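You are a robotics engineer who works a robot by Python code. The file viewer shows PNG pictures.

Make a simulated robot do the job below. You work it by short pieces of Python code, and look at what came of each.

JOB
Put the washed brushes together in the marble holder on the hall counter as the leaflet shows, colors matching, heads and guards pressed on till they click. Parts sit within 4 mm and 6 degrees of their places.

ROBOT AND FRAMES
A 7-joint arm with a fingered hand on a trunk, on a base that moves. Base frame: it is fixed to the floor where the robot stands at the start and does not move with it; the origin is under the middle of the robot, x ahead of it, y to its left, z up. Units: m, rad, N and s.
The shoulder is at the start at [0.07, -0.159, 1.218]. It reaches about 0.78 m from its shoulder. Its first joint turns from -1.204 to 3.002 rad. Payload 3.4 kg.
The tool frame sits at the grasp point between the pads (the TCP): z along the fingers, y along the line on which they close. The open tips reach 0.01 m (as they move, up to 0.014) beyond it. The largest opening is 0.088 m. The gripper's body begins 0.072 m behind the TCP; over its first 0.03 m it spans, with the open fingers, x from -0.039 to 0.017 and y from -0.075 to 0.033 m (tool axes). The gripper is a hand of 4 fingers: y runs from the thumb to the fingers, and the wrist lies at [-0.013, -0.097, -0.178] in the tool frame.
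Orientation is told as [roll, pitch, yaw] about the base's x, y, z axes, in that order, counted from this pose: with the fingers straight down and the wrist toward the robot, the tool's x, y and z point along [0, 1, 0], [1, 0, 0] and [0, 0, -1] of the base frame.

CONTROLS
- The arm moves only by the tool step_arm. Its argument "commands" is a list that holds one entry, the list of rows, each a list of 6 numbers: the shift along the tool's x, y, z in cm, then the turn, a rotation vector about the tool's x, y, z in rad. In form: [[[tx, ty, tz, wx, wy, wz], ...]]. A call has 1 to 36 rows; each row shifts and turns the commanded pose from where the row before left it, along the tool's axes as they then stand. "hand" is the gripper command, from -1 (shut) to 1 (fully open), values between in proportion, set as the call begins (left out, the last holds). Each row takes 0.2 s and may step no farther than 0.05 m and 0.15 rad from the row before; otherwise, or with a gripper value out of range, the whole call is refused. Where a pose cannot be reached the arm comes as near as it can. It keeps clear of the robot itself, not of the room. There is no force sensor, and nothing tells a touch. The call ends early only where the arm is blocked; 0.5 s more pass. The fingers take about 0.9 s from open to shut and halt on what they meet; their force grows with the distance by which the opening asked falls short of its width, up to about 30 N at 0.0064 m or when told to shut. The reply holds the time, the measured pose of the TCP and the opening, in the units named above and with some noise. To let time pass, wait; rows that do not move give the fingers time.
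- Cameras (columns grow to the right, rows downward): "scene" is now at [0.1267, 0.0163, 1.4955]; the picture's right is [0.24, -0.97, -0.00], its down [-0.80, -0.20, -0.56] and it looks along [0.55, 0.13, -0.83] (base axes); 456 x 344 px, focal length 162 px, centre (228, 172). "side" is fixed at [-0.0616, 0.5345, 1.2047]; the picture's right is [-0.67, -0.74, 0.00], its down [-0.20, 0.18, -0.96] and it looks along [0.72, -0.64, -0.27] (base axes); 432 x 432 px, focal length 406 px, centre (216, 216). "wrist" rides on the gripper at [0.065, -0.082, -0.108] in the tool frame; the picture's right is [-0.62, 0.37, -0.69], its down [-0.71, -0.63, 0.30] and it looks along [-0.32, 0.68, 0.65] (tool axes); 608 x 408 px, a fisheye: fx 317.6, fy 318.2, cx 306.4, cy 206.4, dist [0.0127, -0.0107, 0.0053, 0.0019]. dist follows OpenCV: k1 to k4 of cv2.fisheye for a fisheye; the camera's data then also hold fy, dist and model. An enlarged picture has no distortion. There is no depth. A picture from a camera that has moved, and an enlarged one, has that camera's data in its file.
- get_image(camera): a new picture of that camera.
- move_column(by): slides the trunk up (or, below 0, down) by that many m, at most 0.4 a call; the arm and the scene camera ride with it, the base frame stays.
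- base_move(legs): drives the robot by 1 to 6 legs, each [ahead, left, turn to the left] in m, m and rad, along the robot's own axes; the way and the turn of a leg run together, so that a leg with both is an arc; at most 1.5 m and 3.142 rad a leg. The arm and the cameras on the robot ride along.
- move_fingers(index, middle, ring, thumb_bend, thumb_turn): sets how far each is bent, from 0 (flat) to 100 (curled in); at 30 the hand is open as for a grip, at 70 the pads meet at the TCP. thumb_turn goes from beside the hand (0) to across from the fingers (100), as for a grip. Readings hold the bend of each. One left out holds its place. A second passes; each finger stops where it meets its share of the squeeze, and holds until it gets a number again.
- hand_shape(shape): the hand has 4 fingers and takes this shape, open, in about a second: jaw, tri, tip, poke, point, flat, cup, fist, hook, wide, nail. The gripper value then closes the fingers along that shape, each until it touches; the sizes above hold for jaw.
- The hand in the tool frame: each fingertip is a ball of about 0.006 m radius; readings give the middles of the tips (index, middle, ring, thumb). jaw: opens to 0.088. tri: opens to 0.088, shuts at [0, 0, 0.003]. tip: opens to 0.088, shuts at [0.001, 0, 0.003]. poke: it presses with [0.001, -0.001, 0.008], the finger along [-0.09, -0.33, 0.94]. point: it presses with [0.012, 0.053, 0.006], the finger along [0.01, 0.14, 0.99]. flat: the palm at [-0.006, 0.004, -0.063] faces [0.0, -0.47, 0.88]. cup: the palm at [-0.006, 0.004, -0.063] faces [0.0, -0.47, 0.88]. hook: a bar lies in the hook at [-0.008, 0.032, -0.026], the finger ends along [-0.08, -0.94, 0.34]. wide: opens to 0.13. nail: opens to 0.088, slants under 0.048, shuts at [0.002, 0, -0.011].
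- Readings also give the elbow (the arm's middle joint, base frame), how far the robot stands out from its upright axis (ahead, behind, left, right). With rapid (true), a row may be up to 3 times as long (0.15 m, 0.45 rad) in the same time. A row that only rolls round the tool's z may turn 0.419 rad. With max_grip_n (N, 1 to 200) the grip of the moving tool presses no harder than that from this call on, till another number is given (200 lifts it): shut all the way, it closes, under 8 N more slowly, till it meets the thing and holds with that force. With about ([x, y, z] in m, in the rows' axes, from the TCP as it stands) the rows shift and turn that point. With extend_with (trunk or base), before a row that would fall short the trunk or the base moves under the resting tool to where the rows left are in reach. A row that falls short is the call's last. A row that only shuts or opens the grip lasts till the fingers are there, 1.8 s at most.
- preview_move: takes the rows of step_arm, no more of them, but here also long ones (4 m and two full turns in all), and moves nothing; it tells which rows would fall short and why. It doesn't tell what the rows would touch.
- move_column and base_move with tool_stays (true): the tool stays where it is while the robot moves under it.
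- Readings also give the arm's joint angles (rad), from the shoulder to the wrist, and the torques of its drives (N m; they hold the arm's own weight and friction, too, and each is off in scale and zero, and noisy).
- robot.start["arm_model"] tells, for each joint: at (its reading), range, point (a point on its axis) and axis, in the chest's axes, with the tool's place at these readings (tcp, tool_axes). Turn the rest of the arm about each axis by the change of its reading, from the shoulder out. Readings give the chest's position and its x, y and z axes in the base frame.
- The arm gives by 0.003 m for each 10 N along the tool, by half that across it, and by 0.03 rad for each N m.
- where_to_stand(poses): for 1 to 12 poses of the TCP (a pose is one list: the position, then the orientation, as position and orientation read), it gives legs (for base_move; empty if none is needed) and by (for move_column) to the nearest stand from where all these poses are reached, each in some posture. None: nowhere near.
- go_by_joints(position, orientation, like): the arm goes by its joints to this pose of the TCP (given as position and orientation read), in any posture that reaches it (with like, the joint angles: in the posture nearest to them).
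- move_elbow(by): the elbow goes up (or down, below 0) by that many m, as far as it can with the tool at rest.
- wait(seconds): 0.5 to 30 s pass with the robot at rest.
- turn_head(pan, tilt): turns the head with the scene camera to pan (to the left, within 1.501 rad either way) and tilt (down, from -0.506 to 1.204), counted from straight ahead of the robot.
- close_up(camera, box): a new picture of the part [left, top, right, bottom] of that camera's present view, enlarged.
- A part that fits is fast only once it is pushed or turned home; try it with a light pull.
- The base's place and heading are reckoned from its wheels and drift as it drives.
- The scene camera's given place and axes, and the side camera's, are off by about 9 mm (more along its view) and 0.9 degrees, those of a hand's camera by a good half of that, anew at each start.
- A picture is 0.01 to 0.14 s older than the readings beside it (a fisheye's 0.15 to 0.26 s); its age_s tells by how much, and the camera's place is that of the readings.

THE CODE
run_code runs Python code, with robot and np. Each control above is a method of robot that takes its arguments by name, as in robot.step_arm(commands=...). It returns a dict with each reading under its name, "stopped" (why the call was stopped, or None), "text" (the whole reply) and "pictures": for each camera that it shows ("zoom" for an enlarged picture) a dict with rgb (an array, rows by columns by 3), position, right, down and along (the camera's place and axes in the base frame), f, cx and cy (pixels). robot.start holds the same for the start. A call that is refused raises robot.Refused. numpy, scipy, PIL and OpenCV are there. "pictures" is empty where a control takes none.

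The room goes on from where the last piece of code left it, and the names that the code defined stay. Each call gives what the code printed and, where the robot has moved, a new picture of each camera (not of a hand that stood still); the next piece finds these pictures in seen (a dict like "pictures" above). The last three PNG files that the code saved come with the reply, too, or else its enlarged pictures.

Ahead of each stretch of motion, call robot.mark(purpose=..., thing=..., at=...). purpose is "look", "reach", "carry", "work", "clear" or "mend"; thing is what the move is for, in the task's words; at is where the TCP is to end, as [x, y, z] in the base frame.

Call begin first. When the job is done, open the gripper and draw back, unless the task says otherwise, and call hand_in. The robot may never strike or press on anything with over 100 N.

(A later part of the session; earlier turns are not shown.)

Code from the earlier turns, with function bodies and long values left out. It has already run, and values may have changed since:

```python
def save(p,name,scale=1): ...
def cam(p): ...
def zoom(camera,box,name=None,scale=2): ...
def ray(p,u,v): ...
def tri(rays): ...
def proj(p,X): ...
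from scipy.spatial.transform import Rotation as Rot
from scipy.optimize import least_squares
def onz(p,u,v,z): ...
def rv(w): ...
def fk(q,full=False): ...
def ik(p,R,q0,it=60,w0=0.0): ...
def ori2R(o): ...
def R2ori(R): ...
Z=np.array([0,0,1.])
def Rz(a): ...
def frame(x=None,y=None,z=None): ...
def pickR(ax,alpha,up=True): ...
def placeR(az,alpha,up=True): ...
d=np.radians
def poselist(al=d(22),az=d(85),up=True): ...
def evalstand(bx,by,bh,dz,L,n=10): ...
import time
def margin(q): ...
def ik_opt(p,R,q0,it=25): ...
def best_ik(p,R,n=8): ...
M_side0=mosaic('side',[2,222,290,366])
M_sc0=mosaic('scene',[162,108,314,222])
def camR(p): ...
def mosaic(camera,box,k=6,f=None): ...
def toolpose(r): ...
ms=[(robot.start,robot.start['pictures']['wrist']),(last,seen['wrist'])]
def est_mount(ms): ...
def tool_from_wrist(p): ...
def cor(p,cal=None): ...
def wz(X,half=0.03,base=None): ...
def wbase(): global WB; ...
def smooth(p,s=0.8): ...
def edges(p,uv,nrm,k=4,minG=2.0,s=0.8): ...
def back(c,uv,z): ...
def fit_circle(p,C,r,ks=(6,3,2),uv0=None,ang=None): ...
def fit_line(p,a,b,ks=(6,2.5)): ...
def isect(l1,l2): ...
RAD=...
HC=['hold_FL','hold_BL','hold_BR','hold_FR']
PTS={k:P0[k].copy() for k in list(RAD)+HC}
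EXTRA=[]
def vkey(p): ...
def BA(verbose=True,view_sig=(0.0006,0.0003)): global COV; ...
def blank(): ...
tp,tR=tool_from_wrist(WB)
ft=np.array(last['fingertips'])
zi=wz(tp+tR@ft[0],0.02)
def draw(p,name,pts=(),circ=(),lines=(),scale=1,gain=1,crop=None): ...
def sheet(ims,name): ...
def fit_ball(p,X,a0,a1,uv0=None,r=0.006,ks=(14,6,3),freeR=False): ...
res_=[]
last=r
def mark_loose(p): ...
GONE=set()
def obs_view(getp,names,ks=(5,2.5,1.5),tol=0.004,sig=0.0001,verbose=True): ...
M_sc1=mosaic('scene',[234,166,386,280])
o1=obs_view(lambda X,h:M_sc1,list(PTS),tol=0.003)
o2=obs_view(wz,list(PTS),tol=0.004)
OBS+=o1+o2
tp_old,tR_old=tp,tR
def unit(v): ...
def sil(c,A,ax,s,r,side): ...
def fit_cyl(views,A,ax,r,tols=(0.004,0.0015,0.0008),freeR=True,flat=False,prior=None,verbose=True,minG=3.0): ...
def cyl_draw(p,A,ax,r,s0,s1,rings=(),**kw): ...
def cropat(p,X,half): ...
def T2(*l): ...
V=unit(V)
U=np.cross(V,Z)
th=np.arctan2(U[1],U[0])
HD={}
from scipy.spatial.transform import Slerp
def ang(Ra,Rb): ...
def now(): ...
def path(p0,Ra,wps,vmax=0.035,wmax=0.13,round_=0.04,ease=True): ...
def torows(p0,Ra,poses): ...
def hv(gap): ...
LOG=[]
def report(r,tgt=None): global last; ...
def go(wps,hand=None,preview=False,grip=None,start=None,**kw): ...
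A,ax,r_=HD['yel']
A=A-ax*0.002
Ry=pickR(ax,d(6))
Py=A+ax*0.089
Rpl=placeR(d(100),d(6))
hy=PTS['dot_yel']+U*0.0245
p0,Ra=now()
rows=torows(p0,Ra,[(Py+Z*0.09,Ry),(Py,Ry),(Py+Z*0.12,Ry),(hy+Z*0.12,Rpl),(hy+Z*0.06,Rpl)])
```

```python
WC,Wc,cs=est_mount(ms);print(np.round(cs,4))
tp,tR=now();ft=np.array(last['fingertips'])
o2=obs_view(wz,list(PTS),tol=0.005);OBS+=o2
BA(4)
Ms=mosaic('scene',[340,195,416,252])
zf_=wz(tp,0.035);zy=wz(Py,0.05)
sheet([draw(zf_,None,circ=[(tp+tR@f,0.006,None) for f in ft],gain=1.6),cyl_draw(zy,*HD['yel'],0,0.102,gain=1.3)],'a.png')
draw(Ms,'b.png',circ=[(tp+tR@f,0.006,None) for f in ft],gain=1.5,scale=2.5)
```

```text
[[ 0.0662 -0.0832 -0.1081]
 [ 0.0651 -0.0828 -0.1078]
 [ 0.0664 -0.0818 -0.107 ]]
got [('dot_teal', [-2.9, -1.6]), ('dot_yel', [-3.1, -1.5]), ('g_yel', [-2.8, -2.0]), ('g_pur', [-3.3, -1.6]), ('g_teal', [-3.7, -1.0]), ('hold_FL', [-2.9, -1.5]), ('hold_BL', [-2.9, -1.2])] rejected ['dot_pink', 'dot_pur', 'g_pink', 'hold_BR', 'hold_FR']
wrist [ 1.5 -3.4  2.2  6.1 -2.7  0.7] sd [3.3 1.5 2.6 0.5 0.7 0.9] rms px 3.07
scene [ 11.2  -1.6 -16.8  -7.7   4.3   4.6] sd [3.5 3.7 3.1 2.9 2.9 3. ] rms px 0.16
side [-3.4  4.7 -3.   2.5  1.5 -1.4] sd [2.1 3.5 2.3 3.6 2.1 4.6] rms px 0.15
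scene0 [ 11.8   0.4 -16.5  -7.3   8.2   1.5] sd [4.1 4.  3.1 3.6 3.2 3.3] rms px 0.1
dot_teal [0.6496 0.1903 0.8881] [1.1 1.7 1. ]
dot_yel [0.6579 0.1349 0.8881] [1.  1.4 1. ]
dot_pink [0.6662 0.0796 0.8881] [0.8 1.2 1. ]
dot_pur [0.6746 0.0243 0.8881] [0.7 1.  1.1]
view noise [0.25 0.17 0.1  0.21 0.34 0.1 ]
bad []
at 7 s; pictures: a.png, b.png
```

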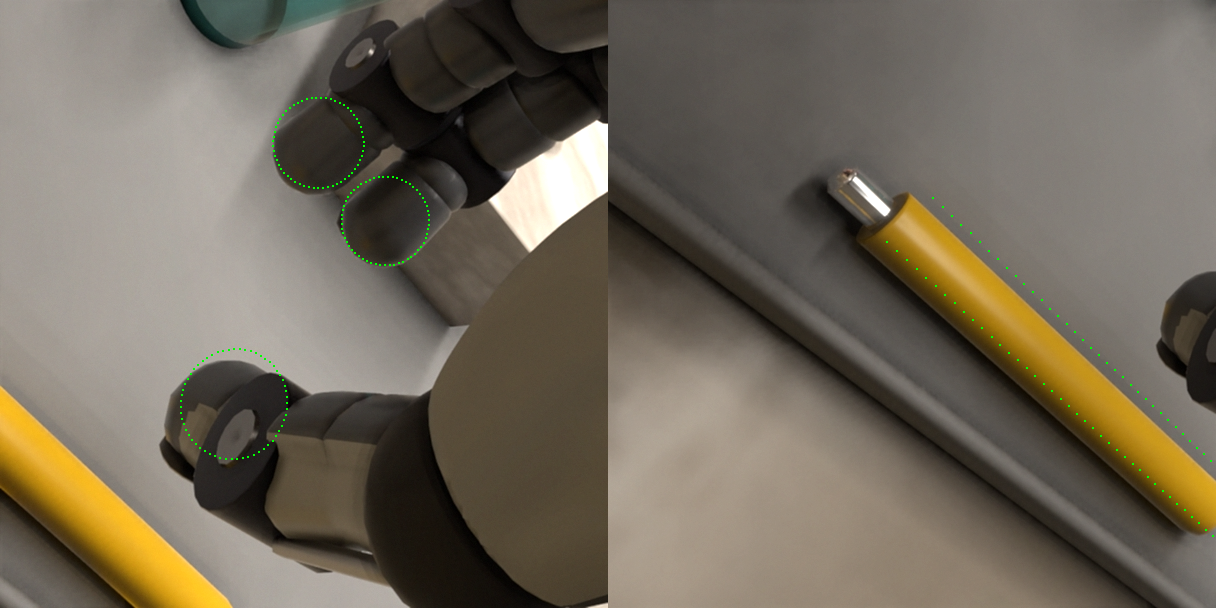

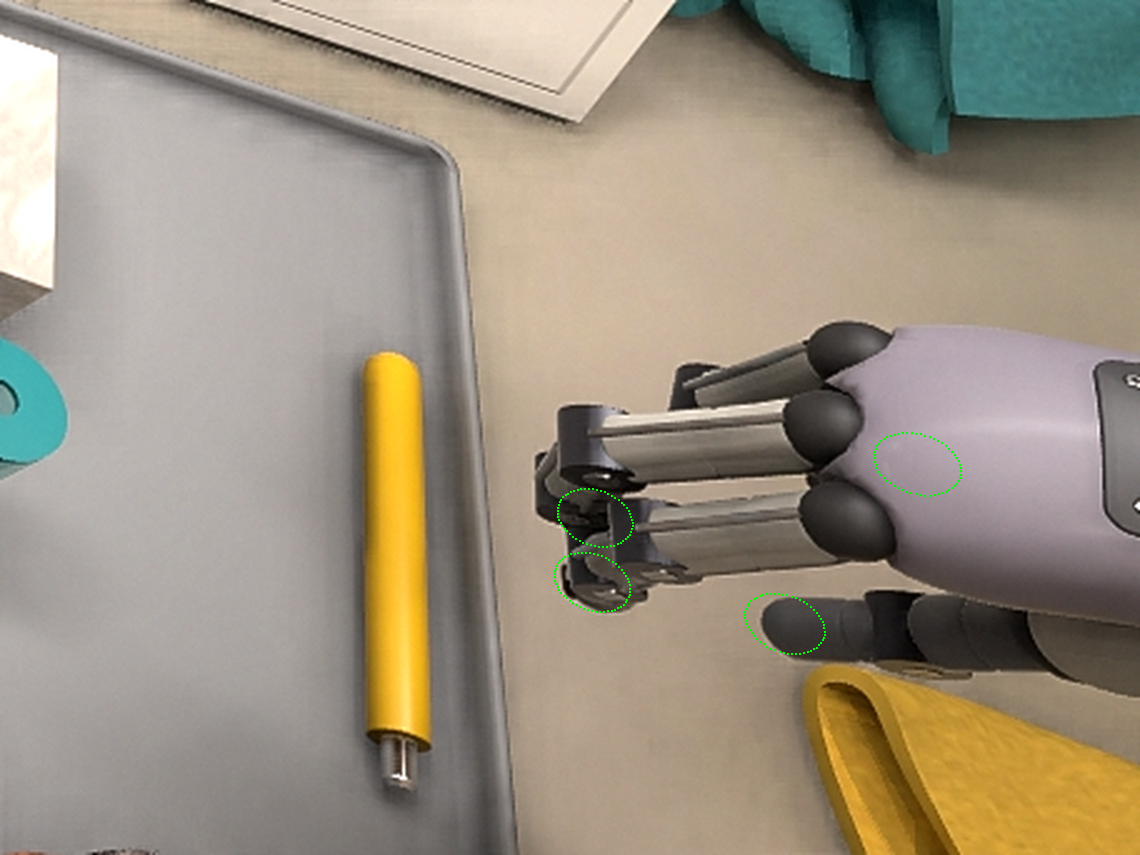

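```python
EXTRA=[e for e in EXTRA if e[3]<10]
for i,a0,a1 in[(0,60,250),(1,30,250)]:
    o=fit_ball(zf_,tp+tR@ft[i],a0,a1,ks=(8,4,2.5),r=0.0059);print(i,np.round(o[2:],4),np.round((o[1]-tp)@tR-ft[i],4));EXTRA.append((zf_,tp+tR@ft[i],o[0],4))
BA(4)
s=np.linspace(0.01,0.095,30);A,ax,r_=HD['yel']
HD['yel']=fit_cyl([(M_side0,s,(1,-1)),(Ms,s,(1,-1)),(zy,s,(1,-1))],A+[0,0.0,-0.0037],ax,r_,tols=(0.003,0.0012,0.0008),flat=True)
A,ax,r_=HD['yel'];lat=np.cross(Z,ax)  # toward the rim
print(lat)
ztray=A[2]-r_
def mk(p,scale,crop=None):
    ls=[(A+ax*0.06+lat*l+Z*(h-r_),A+ax*0.11+lat*l+Z*(h-r_)) for l,h in[(0.02,0.005)]]
    c=cor(p);ls+=[tuple(sil(c,A,ax,np.array([0,0.102]),r_,sd)[0]) for sd in(1,-1)]
    return draw(p,None,lines=ls,circ=[(A+ax*0.102,r_,ax),(A+ax*0.114,0.003,ax)],scale=scale,gain=1.4,crop=crop)
zs=mosaic('side',[185,222,257,270])
sheet([mk(zy,1.3),mk(Ms,4,[110,150,260,340])],'a.png');mk(zs,3).save('b.png')
```

```text
0 [0.0059 0.5787 0.875 ] [-0.0005 -0.0007  0.0004]
1 [0.0059 0.5059 0.7   ] [ 0.0001 -0.0001  0.0002]
wrist [ 1.1 -3.7  2.   6.2 -3.1  0.1] sd [3.3 1.5 2.6 0.4 0.7 0.9] rms px 2.36
scene [ 11.7  -1.6 -17.   -8.7   4.7   3.7] sd [3.4 3.7 3.2 2.8 2.9 3.1] rms px 0.16
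side [-3.3  4.4 -2.8  2.9  1.6 -2.8] sd [2.1 3.6 2.3 3.6 2.  4.6] rms px 0.15
scene0 [ 12.3   0.6 -16.6  -8.    8.9   0.6] sd [4.1 4.  3.2 3.5 3.2 3.4] rms px 0.1
dot_teal [0.6493 0.1908 0.8882] [1.2 1.6 0.8]
dot_yel [0.6576 0.1354 0.8881] [1.  1.4 0.8]
dot_pink [0.6659 0.08   0.8881] [0.8 1.1 0.8]
dot_pur [0.6743 0.0246 0.8882] [0.6 0.9 0.8]
view noise [0.27 0.15 0.07 0.21 0.22 0.1 ]
bad []
cyl [ 0.7213 -0.1068  0.852 ] [-9.939e-01 -1.106e-01  4.000e-04] 0.00609 sd [0.04 0.05 0.6  0.76 0.01] res mm [('sid', 27, -0.46, 0.46), ('sid', 30, 0.07, 0.07), ('sce', 26, -0.49, 0.49), ('sce', 30, 0.61, 0.61), ('wri', 30, 0.06, 0.06), ('wri', 30, -0.06, 0.06)]
[ 0.11061001 -0.99386382  0.        ]
at 7 s; pictures: a.png, b.png
```

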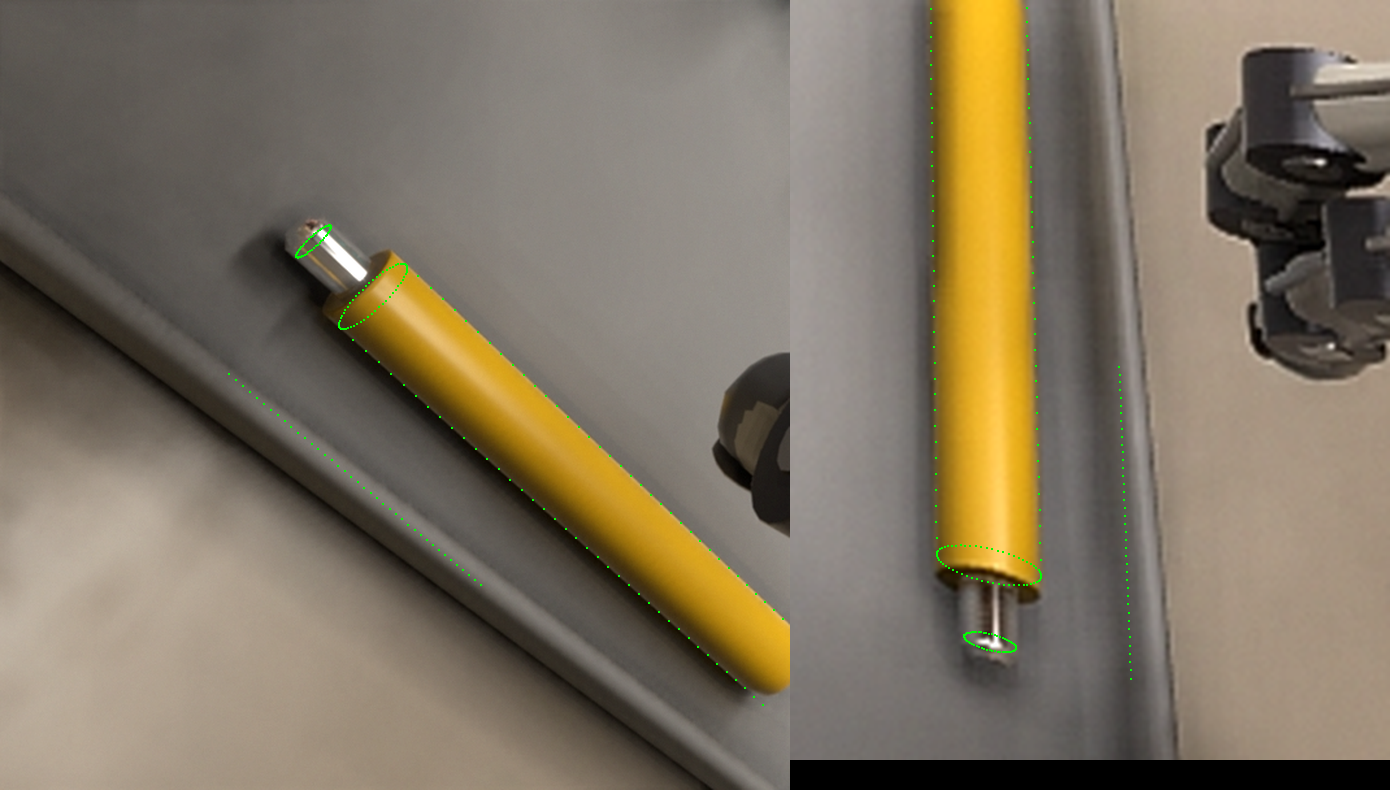

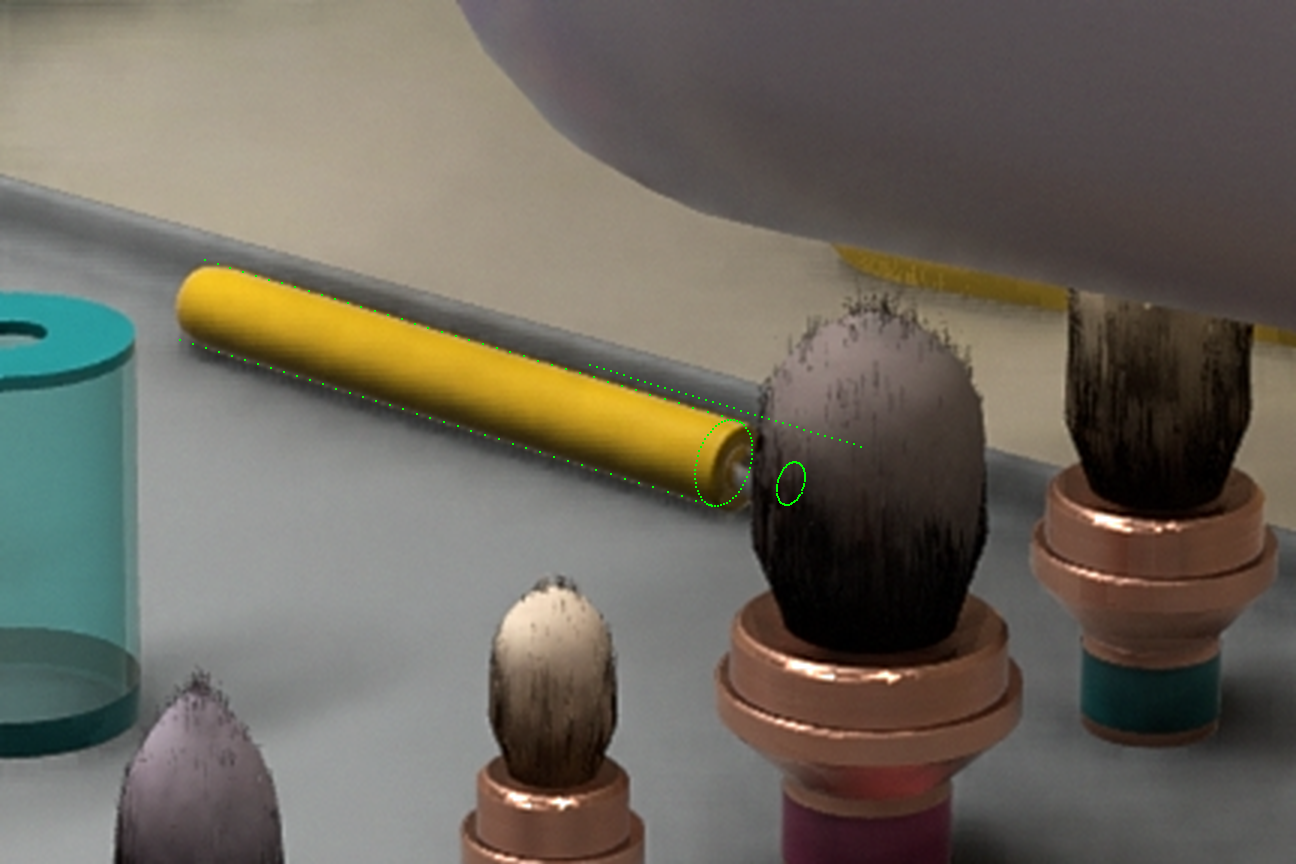

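```python
A,ax,r_=HD['yel'];Ry=pickR(ax,d(6));Py=A+ax*0.0905
t1=Py-lat*0.0045;t1[2]=0.866
go([(t1,Ry)],hand=hv(0.0175),vmax=0.03)
tp,tR=now();ft=np.array(last['fingertips'])
zy=wz(Py,0.035)
sheet([cyl_draw(zy,A,ax,r_,0,0.105,rings=[(0.105,r_)],gain=1.5,scale=1.5),draw(zy,None,circ=[(tp+tR@f,0.006,None) for f in ft],gain=1.5,scale=1.5)],'a.png')
```

```text
t 8.5 stopped None gap 0.0164 pos [ 0.6318 -0.1134  0.8663] err mm [ 1.  -1.1  0.3] rot mrad [-0.6  7.1  0.8]
  q [1.977, 0.85, -0.335, 1.189, 0.616, -1.133, -2.728] tau [7.63, -4.35, 1.23, -3.58, 0.22, -0.53, 0.07]
  tips [[0.0075, 0.0136, 0.0043], [-0.0071, 0.0148, 0.0028], [-0.021, -0.0051, -0.0476], [0.0003, -0.0158, 0.0019]] bend [62.0, 62.0, 95.0, 62.0, 100.0] elbow [0.4769, -0.0943, 1.2629] chest [0.134, 0.1941, 1.217]
at 9 s; pictures: scene, wrist, side, a.png
```

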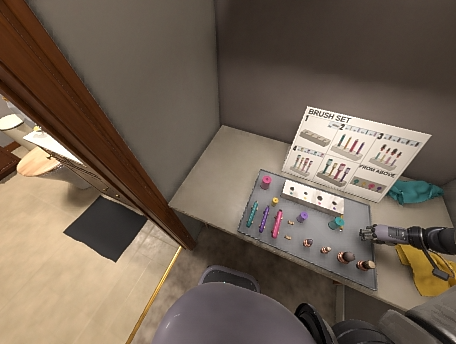

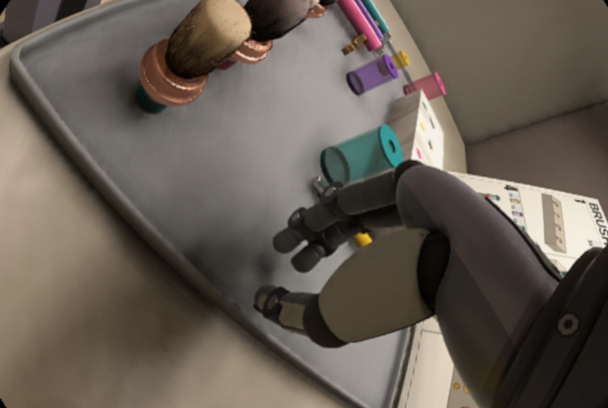

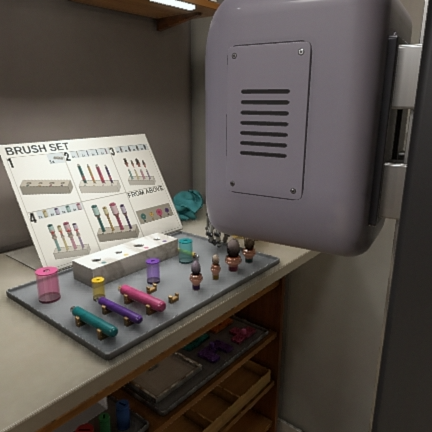

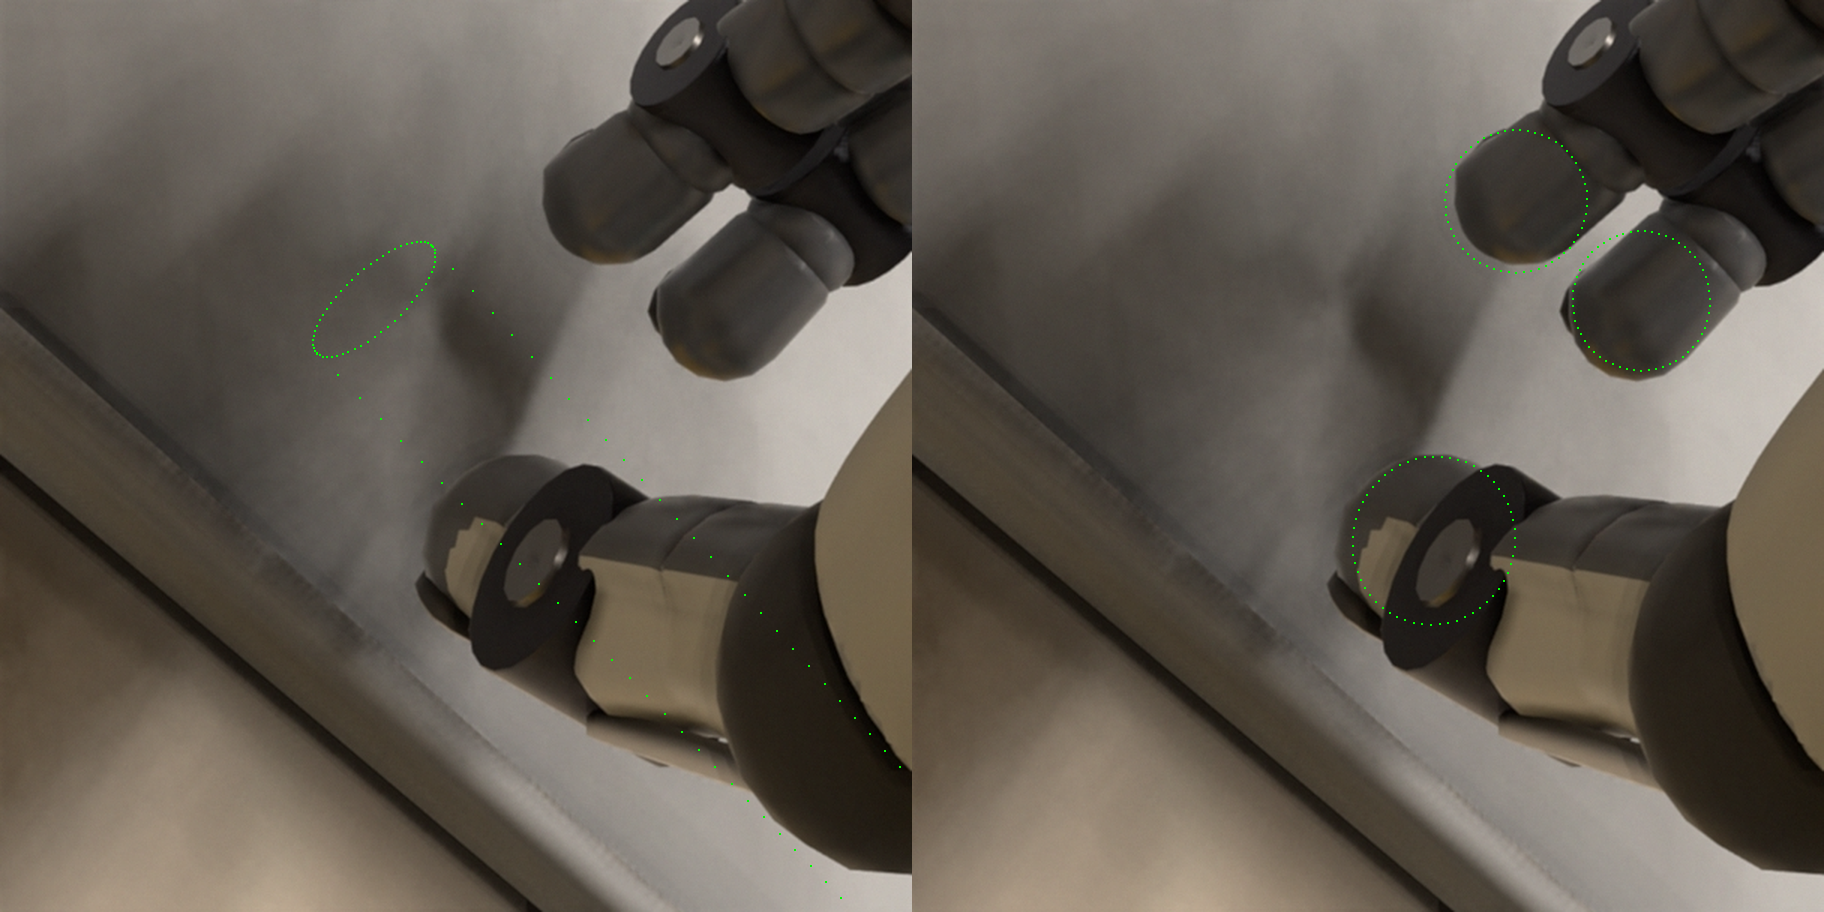

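```python
time.sleep(1.5)
Ms=mosaic('scene',[310,195,386,252]);zs=mosaic('side',[165,215,237,280])
tp,tR=now();print(tp)
draw(Ms,'a.png',circ=[(tp+tR@f,0.006,None) for f in ft],gain=1.4,scale=2.5)
draw(zs,'b.png',circ=[(tp+tR@f,0.006,None) for f in ft],gain=1.8,scale=2.5)
```

```text
[ 0.63180613 -0.11342902  0.86632674]
at 9 s; pictures: a.png, b.png
```

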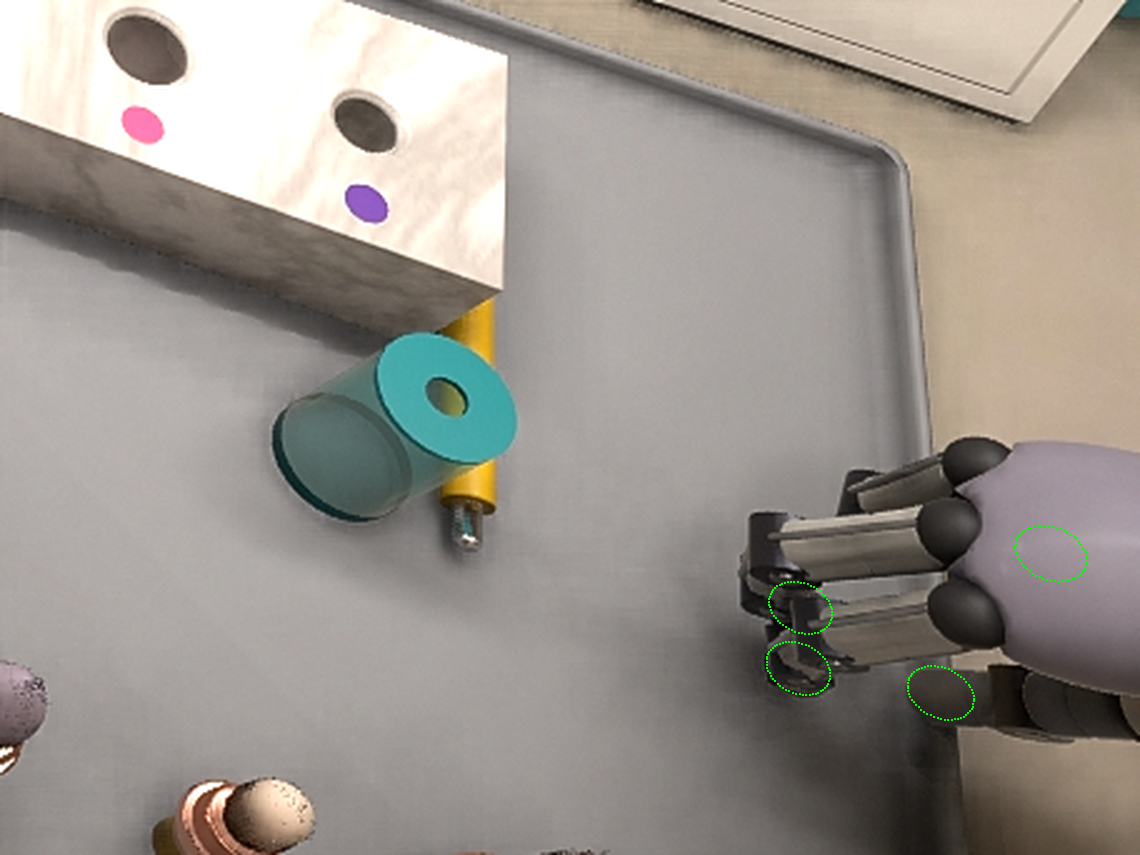

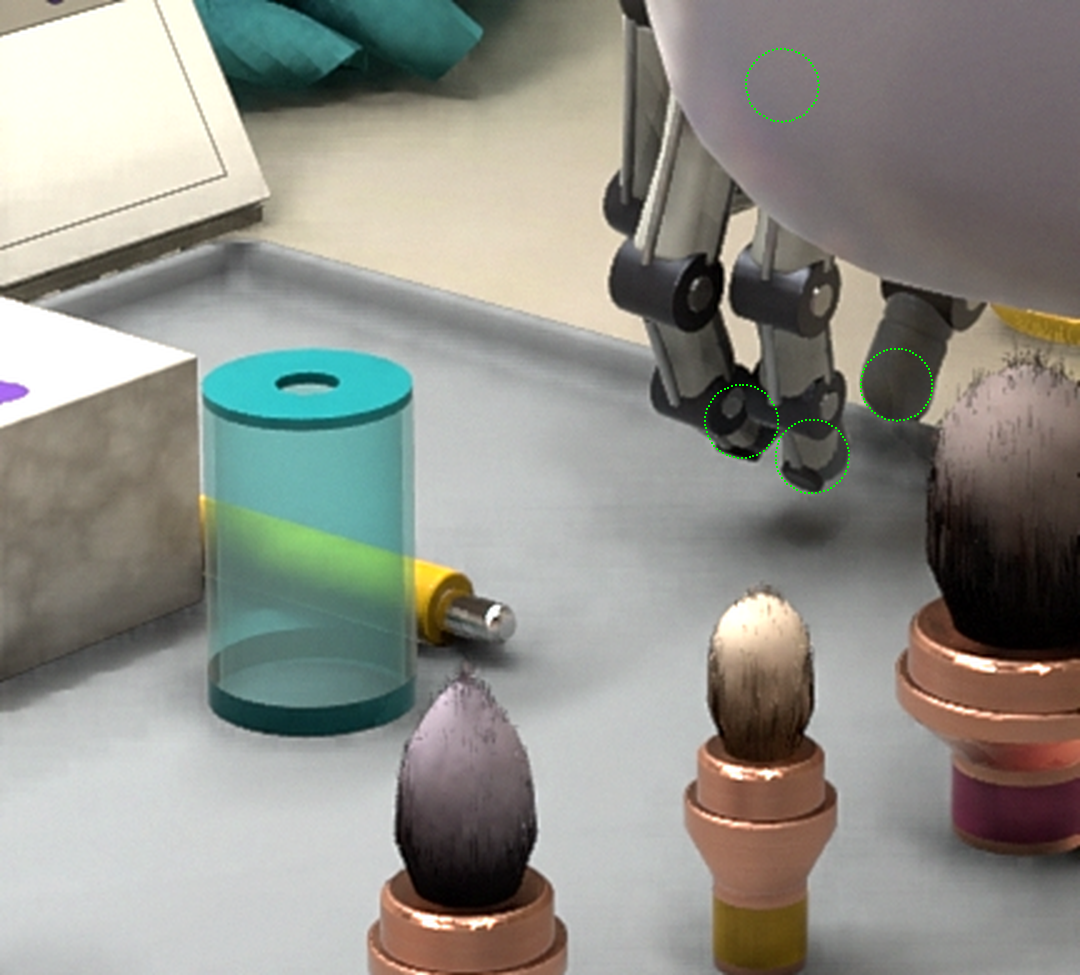

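```python
o=obs_view(lambda X,h:Ms,['dot_pink','dot_pur','g_teal','hold_BR','hold_FR'],tol=0.003)
B=T2((Ms,2.5,468,505),(zs,2.5,447,607));Pn=T2((Ms,2.5,467,545),(zs,2.5,505,622));print(B,Pn)
A0,ax0,_=HD['yel']
zw=wz(B[0],0.05);zw2=wz(B[0]-ax0*0.05,0.05)
A1=B[0]-ax0*0.105;A1[2]=0.852
c0=PTS['hold_FR']
def uvz(X): return np.round(np.array([(X-c0)@U,(X-c0)@V,X[2]])*1e3,1)
print('shoulder',uvz(B[0]),'butt guess',uvz(A1),'guard',uvz(PTS['g_teal']),'old shoulder',uvz(A0+ax0*0.105))
sheet([cyl_draw(z,A1,ax0,0.006,0,0.105,rings=[(0.105,0.006)],gain=1.4,scale=1.3) for z in(zw,zw2)],'a.png')
sheet([cyl_draw(Ms,A1,ax0,0.006,0,0.105,rings=[(0.105,0.006)],gain=1.4,scale=4,crop=[90,60,260,240]),cyl_draw(zs,A1,ax0,0.006,0,0.105,rings=[(0.105,0.006)],gain=1.4,scale=4,crop=[20,130,240,310])],'b.png')
```

```text
got [('dot_pink', [0.2, 0.2]), ('dot_pur', [0.2, 0.2]), ('g_teal', [0.2, 0.2]), ('hold_BR', [0.3, 0.4]), ('hold_FR', [-0.7, 0.0])] rejected []
(array([ 0.6277205 , -0.02782818,  0.85273615]), [np.float64(0.00040656757516698315), np.float64(0.00040656757516679796)]) (array([ 0.61640823, -0.02960692,  0.85313077]), [np.float64(5.9449379642750484e-05), np.float64(5.944937964268495e-05)])
shoulder [-42.9 -11.1 852.7] butt guess [ 62.1 -15.  852. ] guard [-40.5  17.5 897. ] old shoulder [-66.9 -99.1 852. ]
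at 9 s; pictures: a.png, b.png
```

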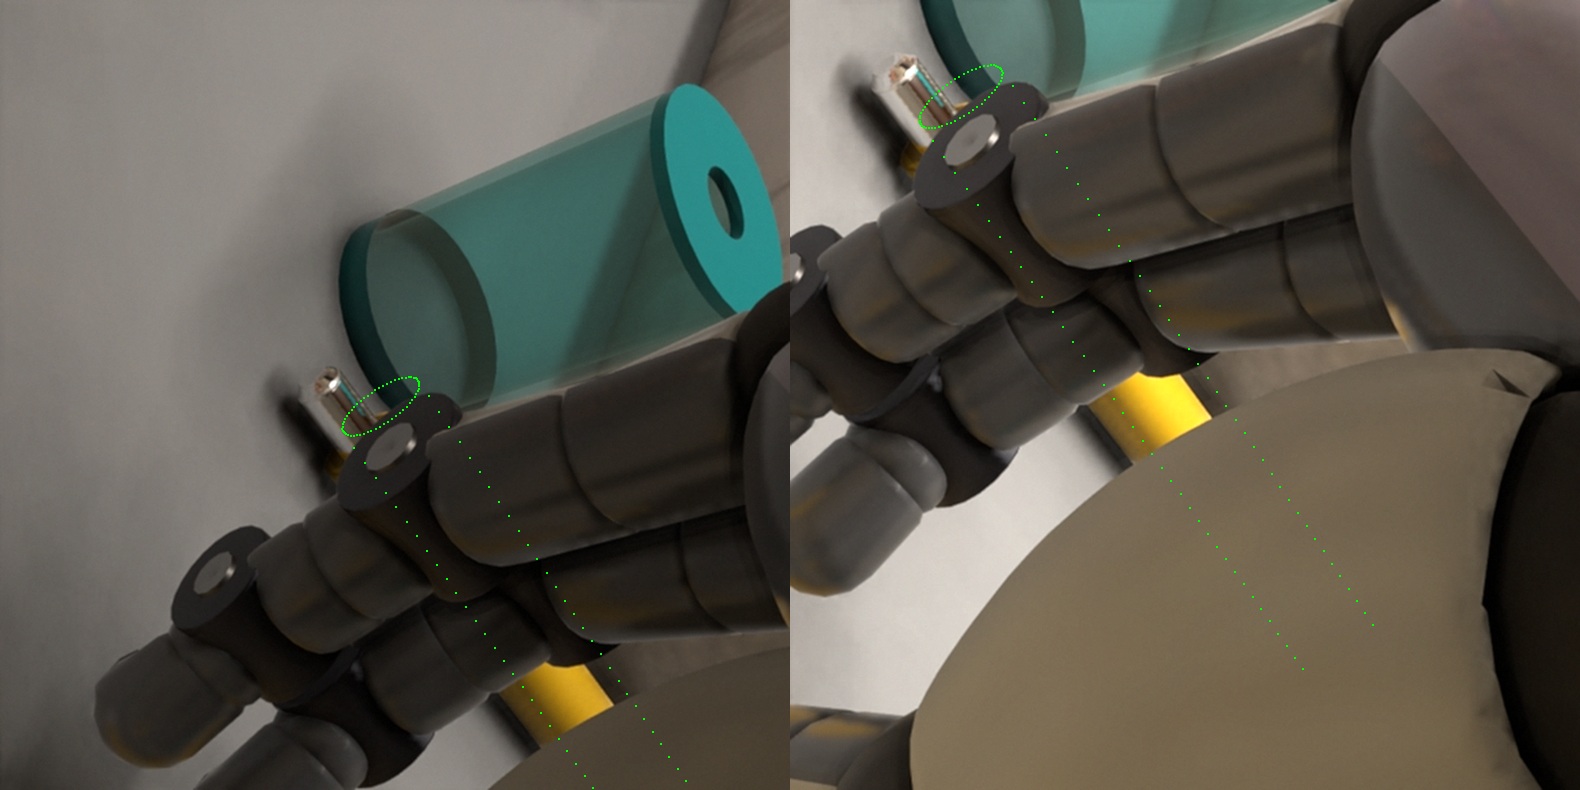

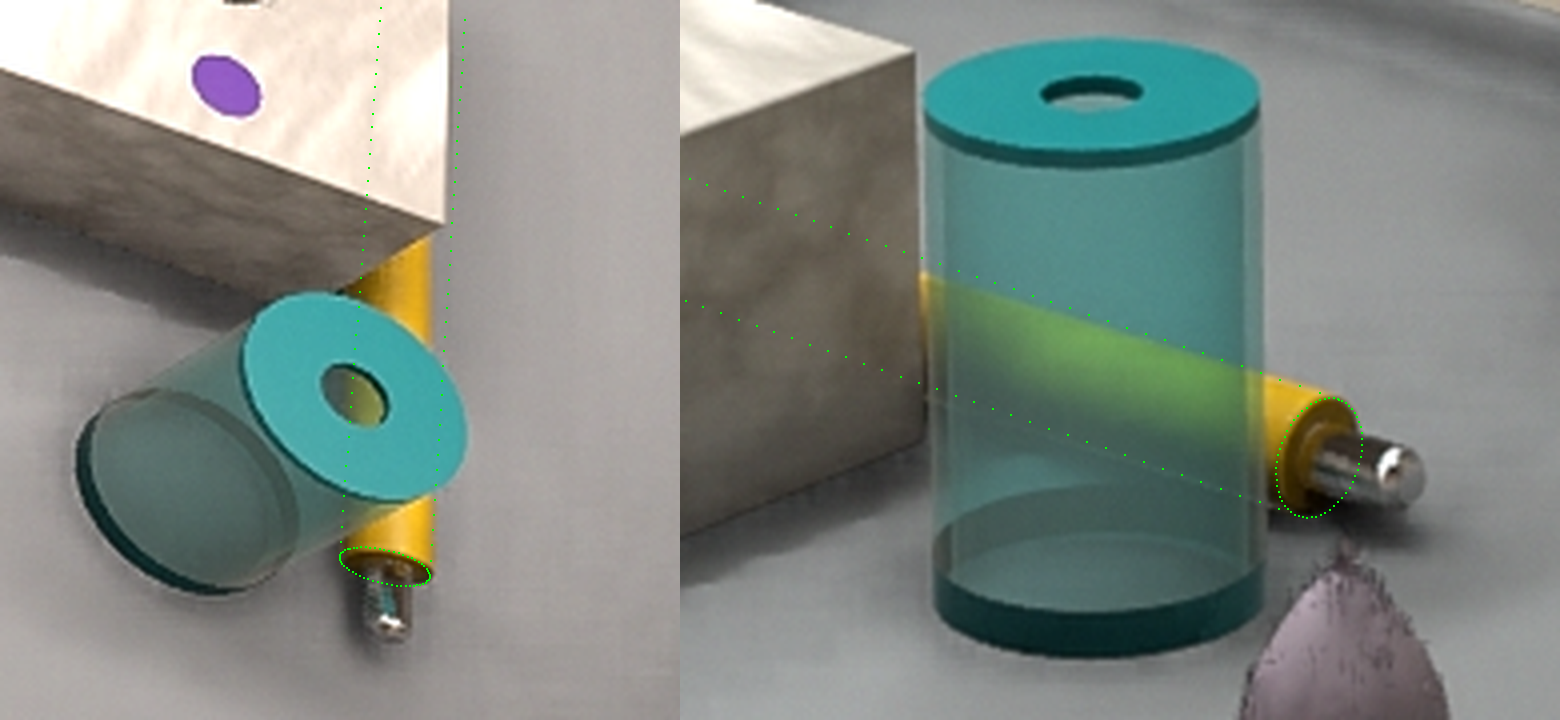

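```python
def W(u,v,z): 
    X=PTS['hold_FR']+U*u+V*v;X=X.copy();X[2]=z;return X
robot.mark(purpose='mend',thing='yellow brush handle',at=list(W(-0.005,-0.045,0.858)))
r=robot.move_fingers(index=30);tp,tR=report(r);ft=np.array(r['fingertips'])
Ms=mosaic('scene',[310,195,386,252]);zs=mosaic('side',[165,215,237,280])
A1=W(0.062,-0.0085,0.852);ax1=unit(W(-0.043,-0.0111,0.852)-A1)
zw=wz(W(-0.01,-0.02,0.86),0.06)
sheet([cyl_draw(zw,A1,ax1,0.006,0,0.105,rings=[(0.105,0.006)],gain=1.4,scale=1.5),draw(zs,None,circ=[(tp+tR@f,0.006,None) for f in ft],gain=1.8,scale=2.2)],'a.png')
```

```text
t 9.6 stopped None gap 0.0459 pos [ 0.6319 -0.1135  0.8663]
  q [1.977, 0.85, -0.335, 1.189, 0.616, -1.133, -2.73] tau [8.12, -4.36, 0.96, -3.28, 0.24, -0.45, 0.03]
  tips [[0.0048, 0.045, 0.0044], [-0.0066, 0.0151, 0.0036], [-0.021, -0.0051, -0.0476], [0.0001, -0.0167, 0.0026]] bend [33.0, 62.0, 95.0, 62.0, 100.0] elbow [0.4769, -0.0943, 1.2629] chest [0.134, 0.194, 1.217]
at 10 s; pictures: scene, wrist, side, a.png
```

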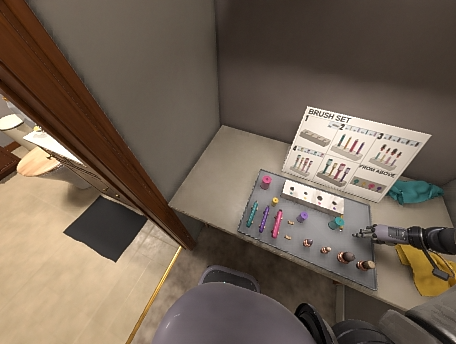

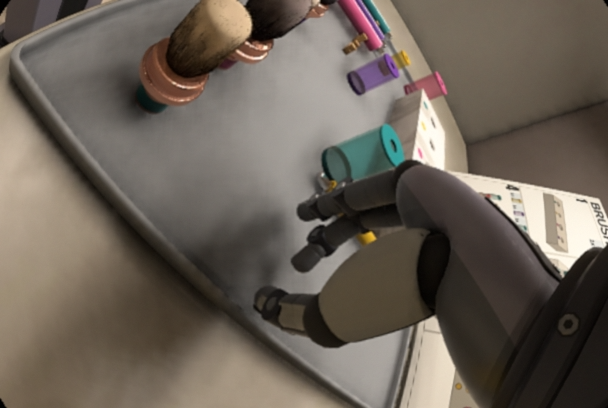

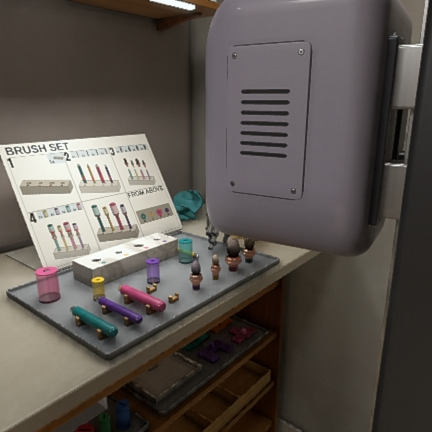

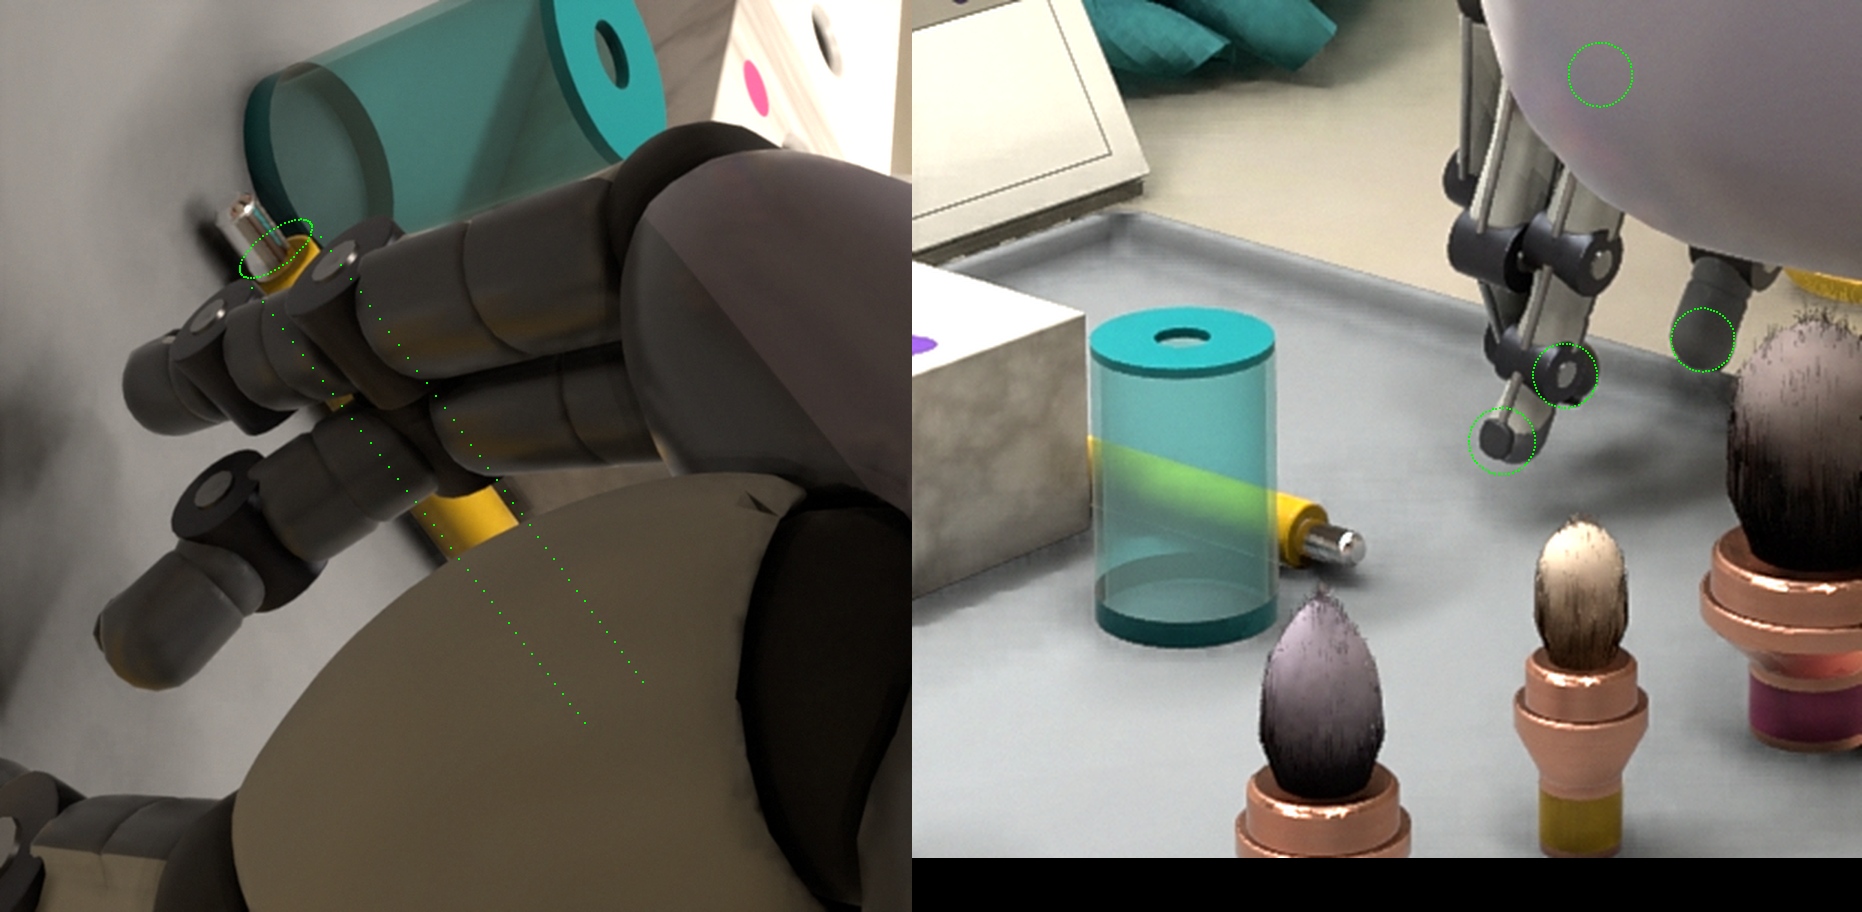

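```python
ZT=0.846
Rm=rv(-U*d(8))@pickR(-U,d(6))
print('z axis',np.round([Rm[:,2]@U,Rm[:,2]@V,Rm[2,2]],3))
def tipsuv(p,R,ft): return [uvz(p+R@f) for f in ft]
def at_tip(X,R,f): return X-R@f
pa=at_tip(W(-0.0135,0.005,ZT+0.024),Rm,ft[0]);print(tipsuv(pa,Rm,ft))
p0,_=now()
go([(p0*0.6+pa*0.4+Z*0.004,Rm),(pa,Rm)],vmax=0.012)
tp,tR=now();ft=np.array(last['fingertips']);print(tipsuv(tp,tR,ft))
zs=mosaic('side',[165,215,237,280]);zw=wz(W(-0.01,-0.01,0.86),0.04)
sheet([cyl_draw(zw,A1,ax1,0.006,0,0.105,rings=[(0.105,0.006)],gain=1.4,scale=1.5),draw(zs,None,circ=[(tp+tR@f,0.006,None) for f in ft],gain=1.8,scale=2.2)],'a.png')
```

```text
z axis [ 0.105 -0.138 -0.985]
[array([-13.5,   5. , 870. ]), array([ -2.2, -24.3, 876.1]), array([  6.7, -37. , 930.9]), array([ -9. , -55.8, 880.8])]
t 11.7 stopped None gap 0.0501 pos [ 0.6648 -0.0484  0.8815] err mm [-0.4  1.9  0.4] rot mrad [ 2.5 -4.1 -2. ]
  q [2.063, 0.644, -0.314, 1.349, 0.621, -0.916, -2.63] tau [10.12, -4.56, 1.1, -3.06, 0.23, -0.31, 0.07]
  tips [[0.0052, 0.0486, 0.0016], [-0.0066, 0.0151, 0.0036], [-0.021, -0.0051, -0.0476], [0.0001, -0.0167, 0.0026]] bend [30.0, 62.0, 95.0, 62.0, 100.0] elbow [0.4935, -0.0439, 1.2965] chest [0.1341, 0.1944, 1.217]
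[array([-14.1,  10.9, 872.7]), array([ -2.3, -22.4, 876.6]), array([  6.4, -35.2, 931.4]), array([ -9.1, -53.9, 881.2])]
at 12 s; pictures: scene, wrist, side, a.png
```

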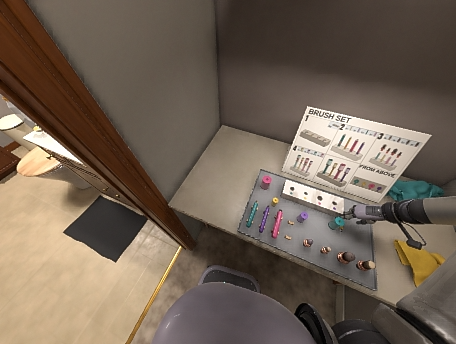

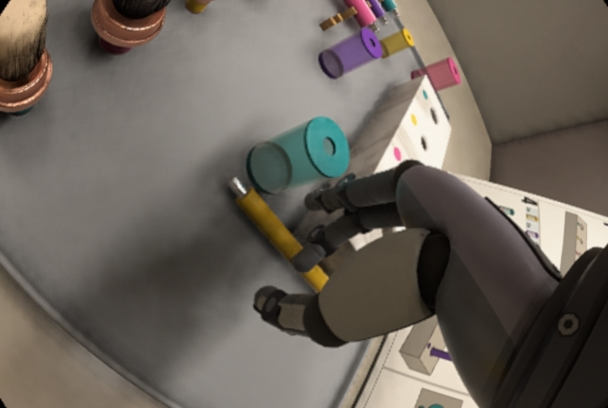

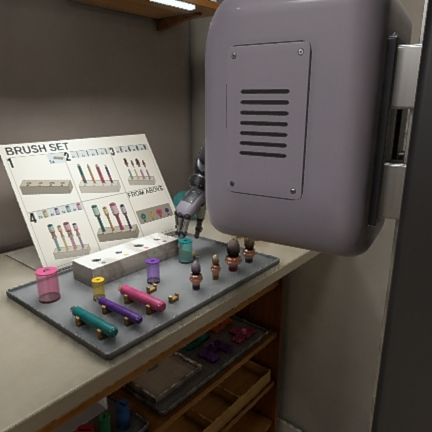

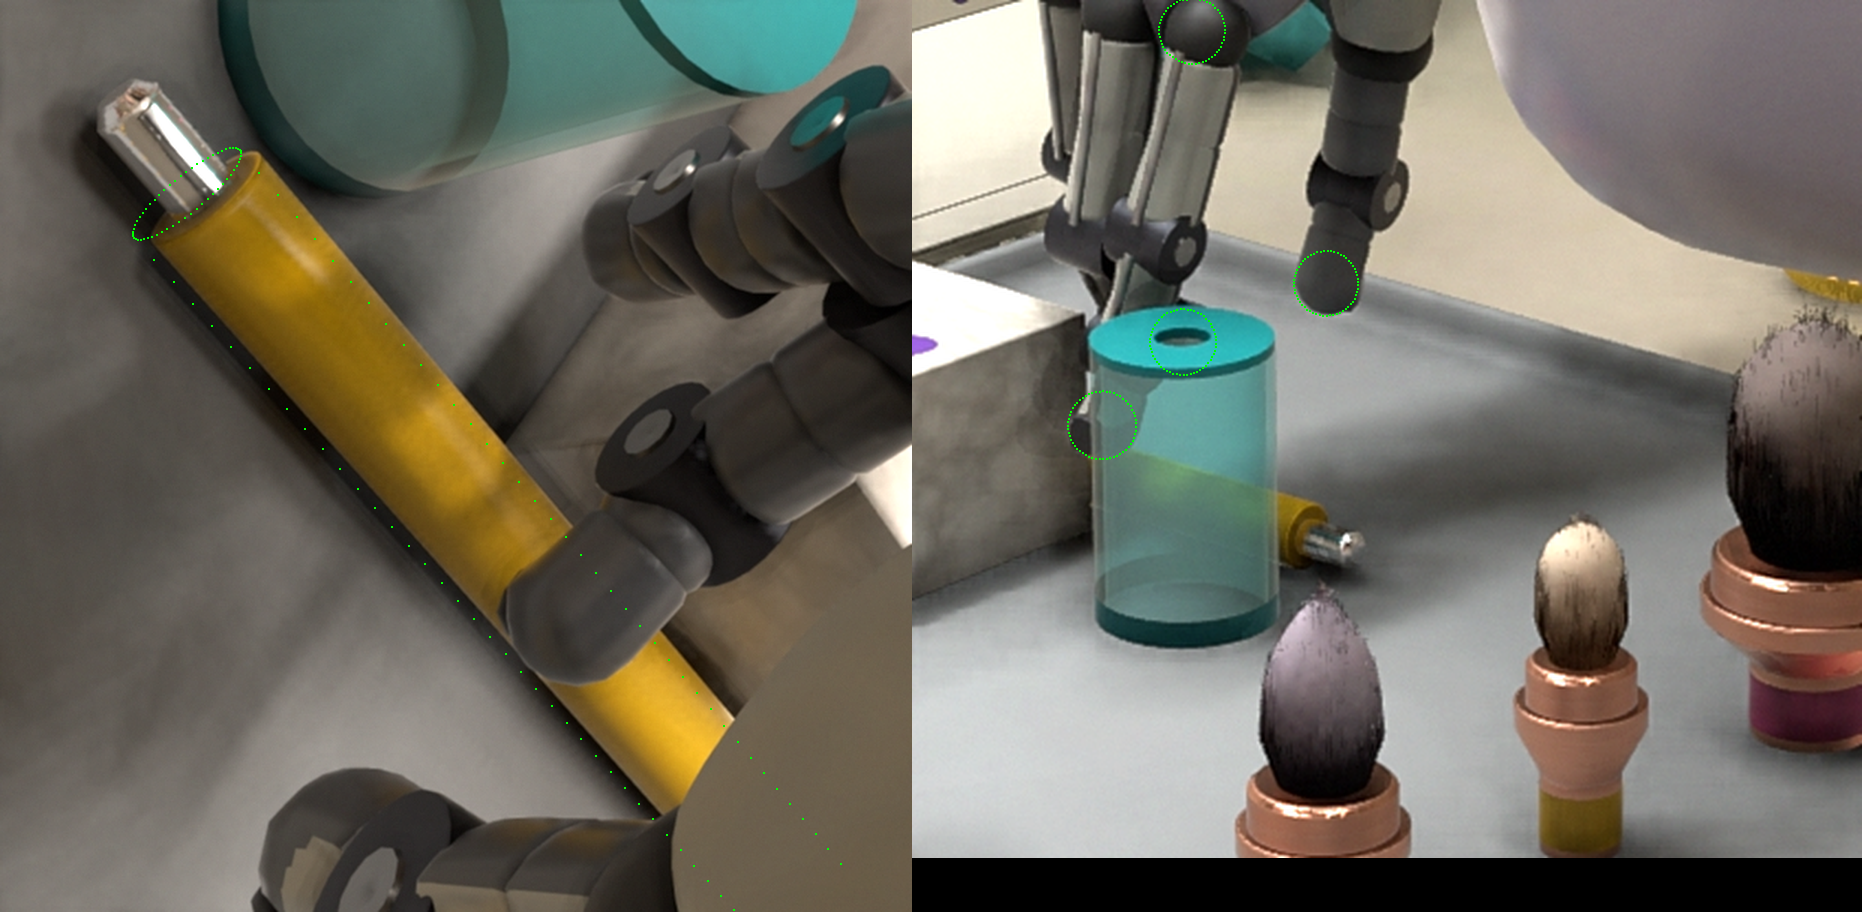

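```python
pb=at_tip(W(-0.014,0.007,ZT+0.0078),Rm,ft[0]);pc=at_tip(W(-0.014,-0.034,ZT+0.0078),Rm,ft[0])
robot.mark(purpose='mend',thing='yellow brush handle',at=list(pc))
go([(pb,Rm),(pc,Rm)],vmax=0.0045,round_=0.003)
time.sleep(1)
tp,tR=now();ft=np.array(last['fingertips']);print(tipsuv(tp,tR,ft))
zs=mosaic('side',[165,215,237,280]);zw=wz(W(-0.02,-0.045,0.855),0.05)
A1=W(0.063,-0.046,0.852);ax1=unit(W(-0.042,-0.047,0.852)-A1)
sheet([cyl_draw(zw,A1,ax1,0.006,0,0.105,rings=[(0.105,0.006)],gain=1.4,scale=1.5),cyl_draw(zs,A1,ax1,0.006,0,0.105,rings=[(0.105,0.006)],gain=1.8,scale=2.2)],'a.png')
```

```text
t 15.1 stopped None gap 0.0503 pos [ 0.6714 -0.0938  0.8631] err mm [-0.2 -1.   0.4] rot mrad [-3.6 -0.6 -0.1]
  q [1.909, 0.716, -0.297, 1.138, 0.625, -1.026, -2.655] tau [9.9, -2.82, 0.45, -3.49, 0.14, -0.47, 0.01]
  tips [[0.0052, 0.0486, 0.0016], [-0.0066, 0.0151, 0.0036], [-0.021, -0.0051, -0.0476], [0.0001, -0.0167, 0.0026]] bend [30.0, 62.0, 95.0, 62.0, 100.0] elbow [0.4964, -0.0592, 1.2622] chest [0.1346, 0.194, 1.2186]
[array([-14.4, -35. , 854.1]), array([ -2.4, -68.3, 858.1]), array([  6.5, -80.8, 912.9]), array([ -9.2, -99.7, 862.9])]
at 15 s; pictures: scene, wrist, side, a.png
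```

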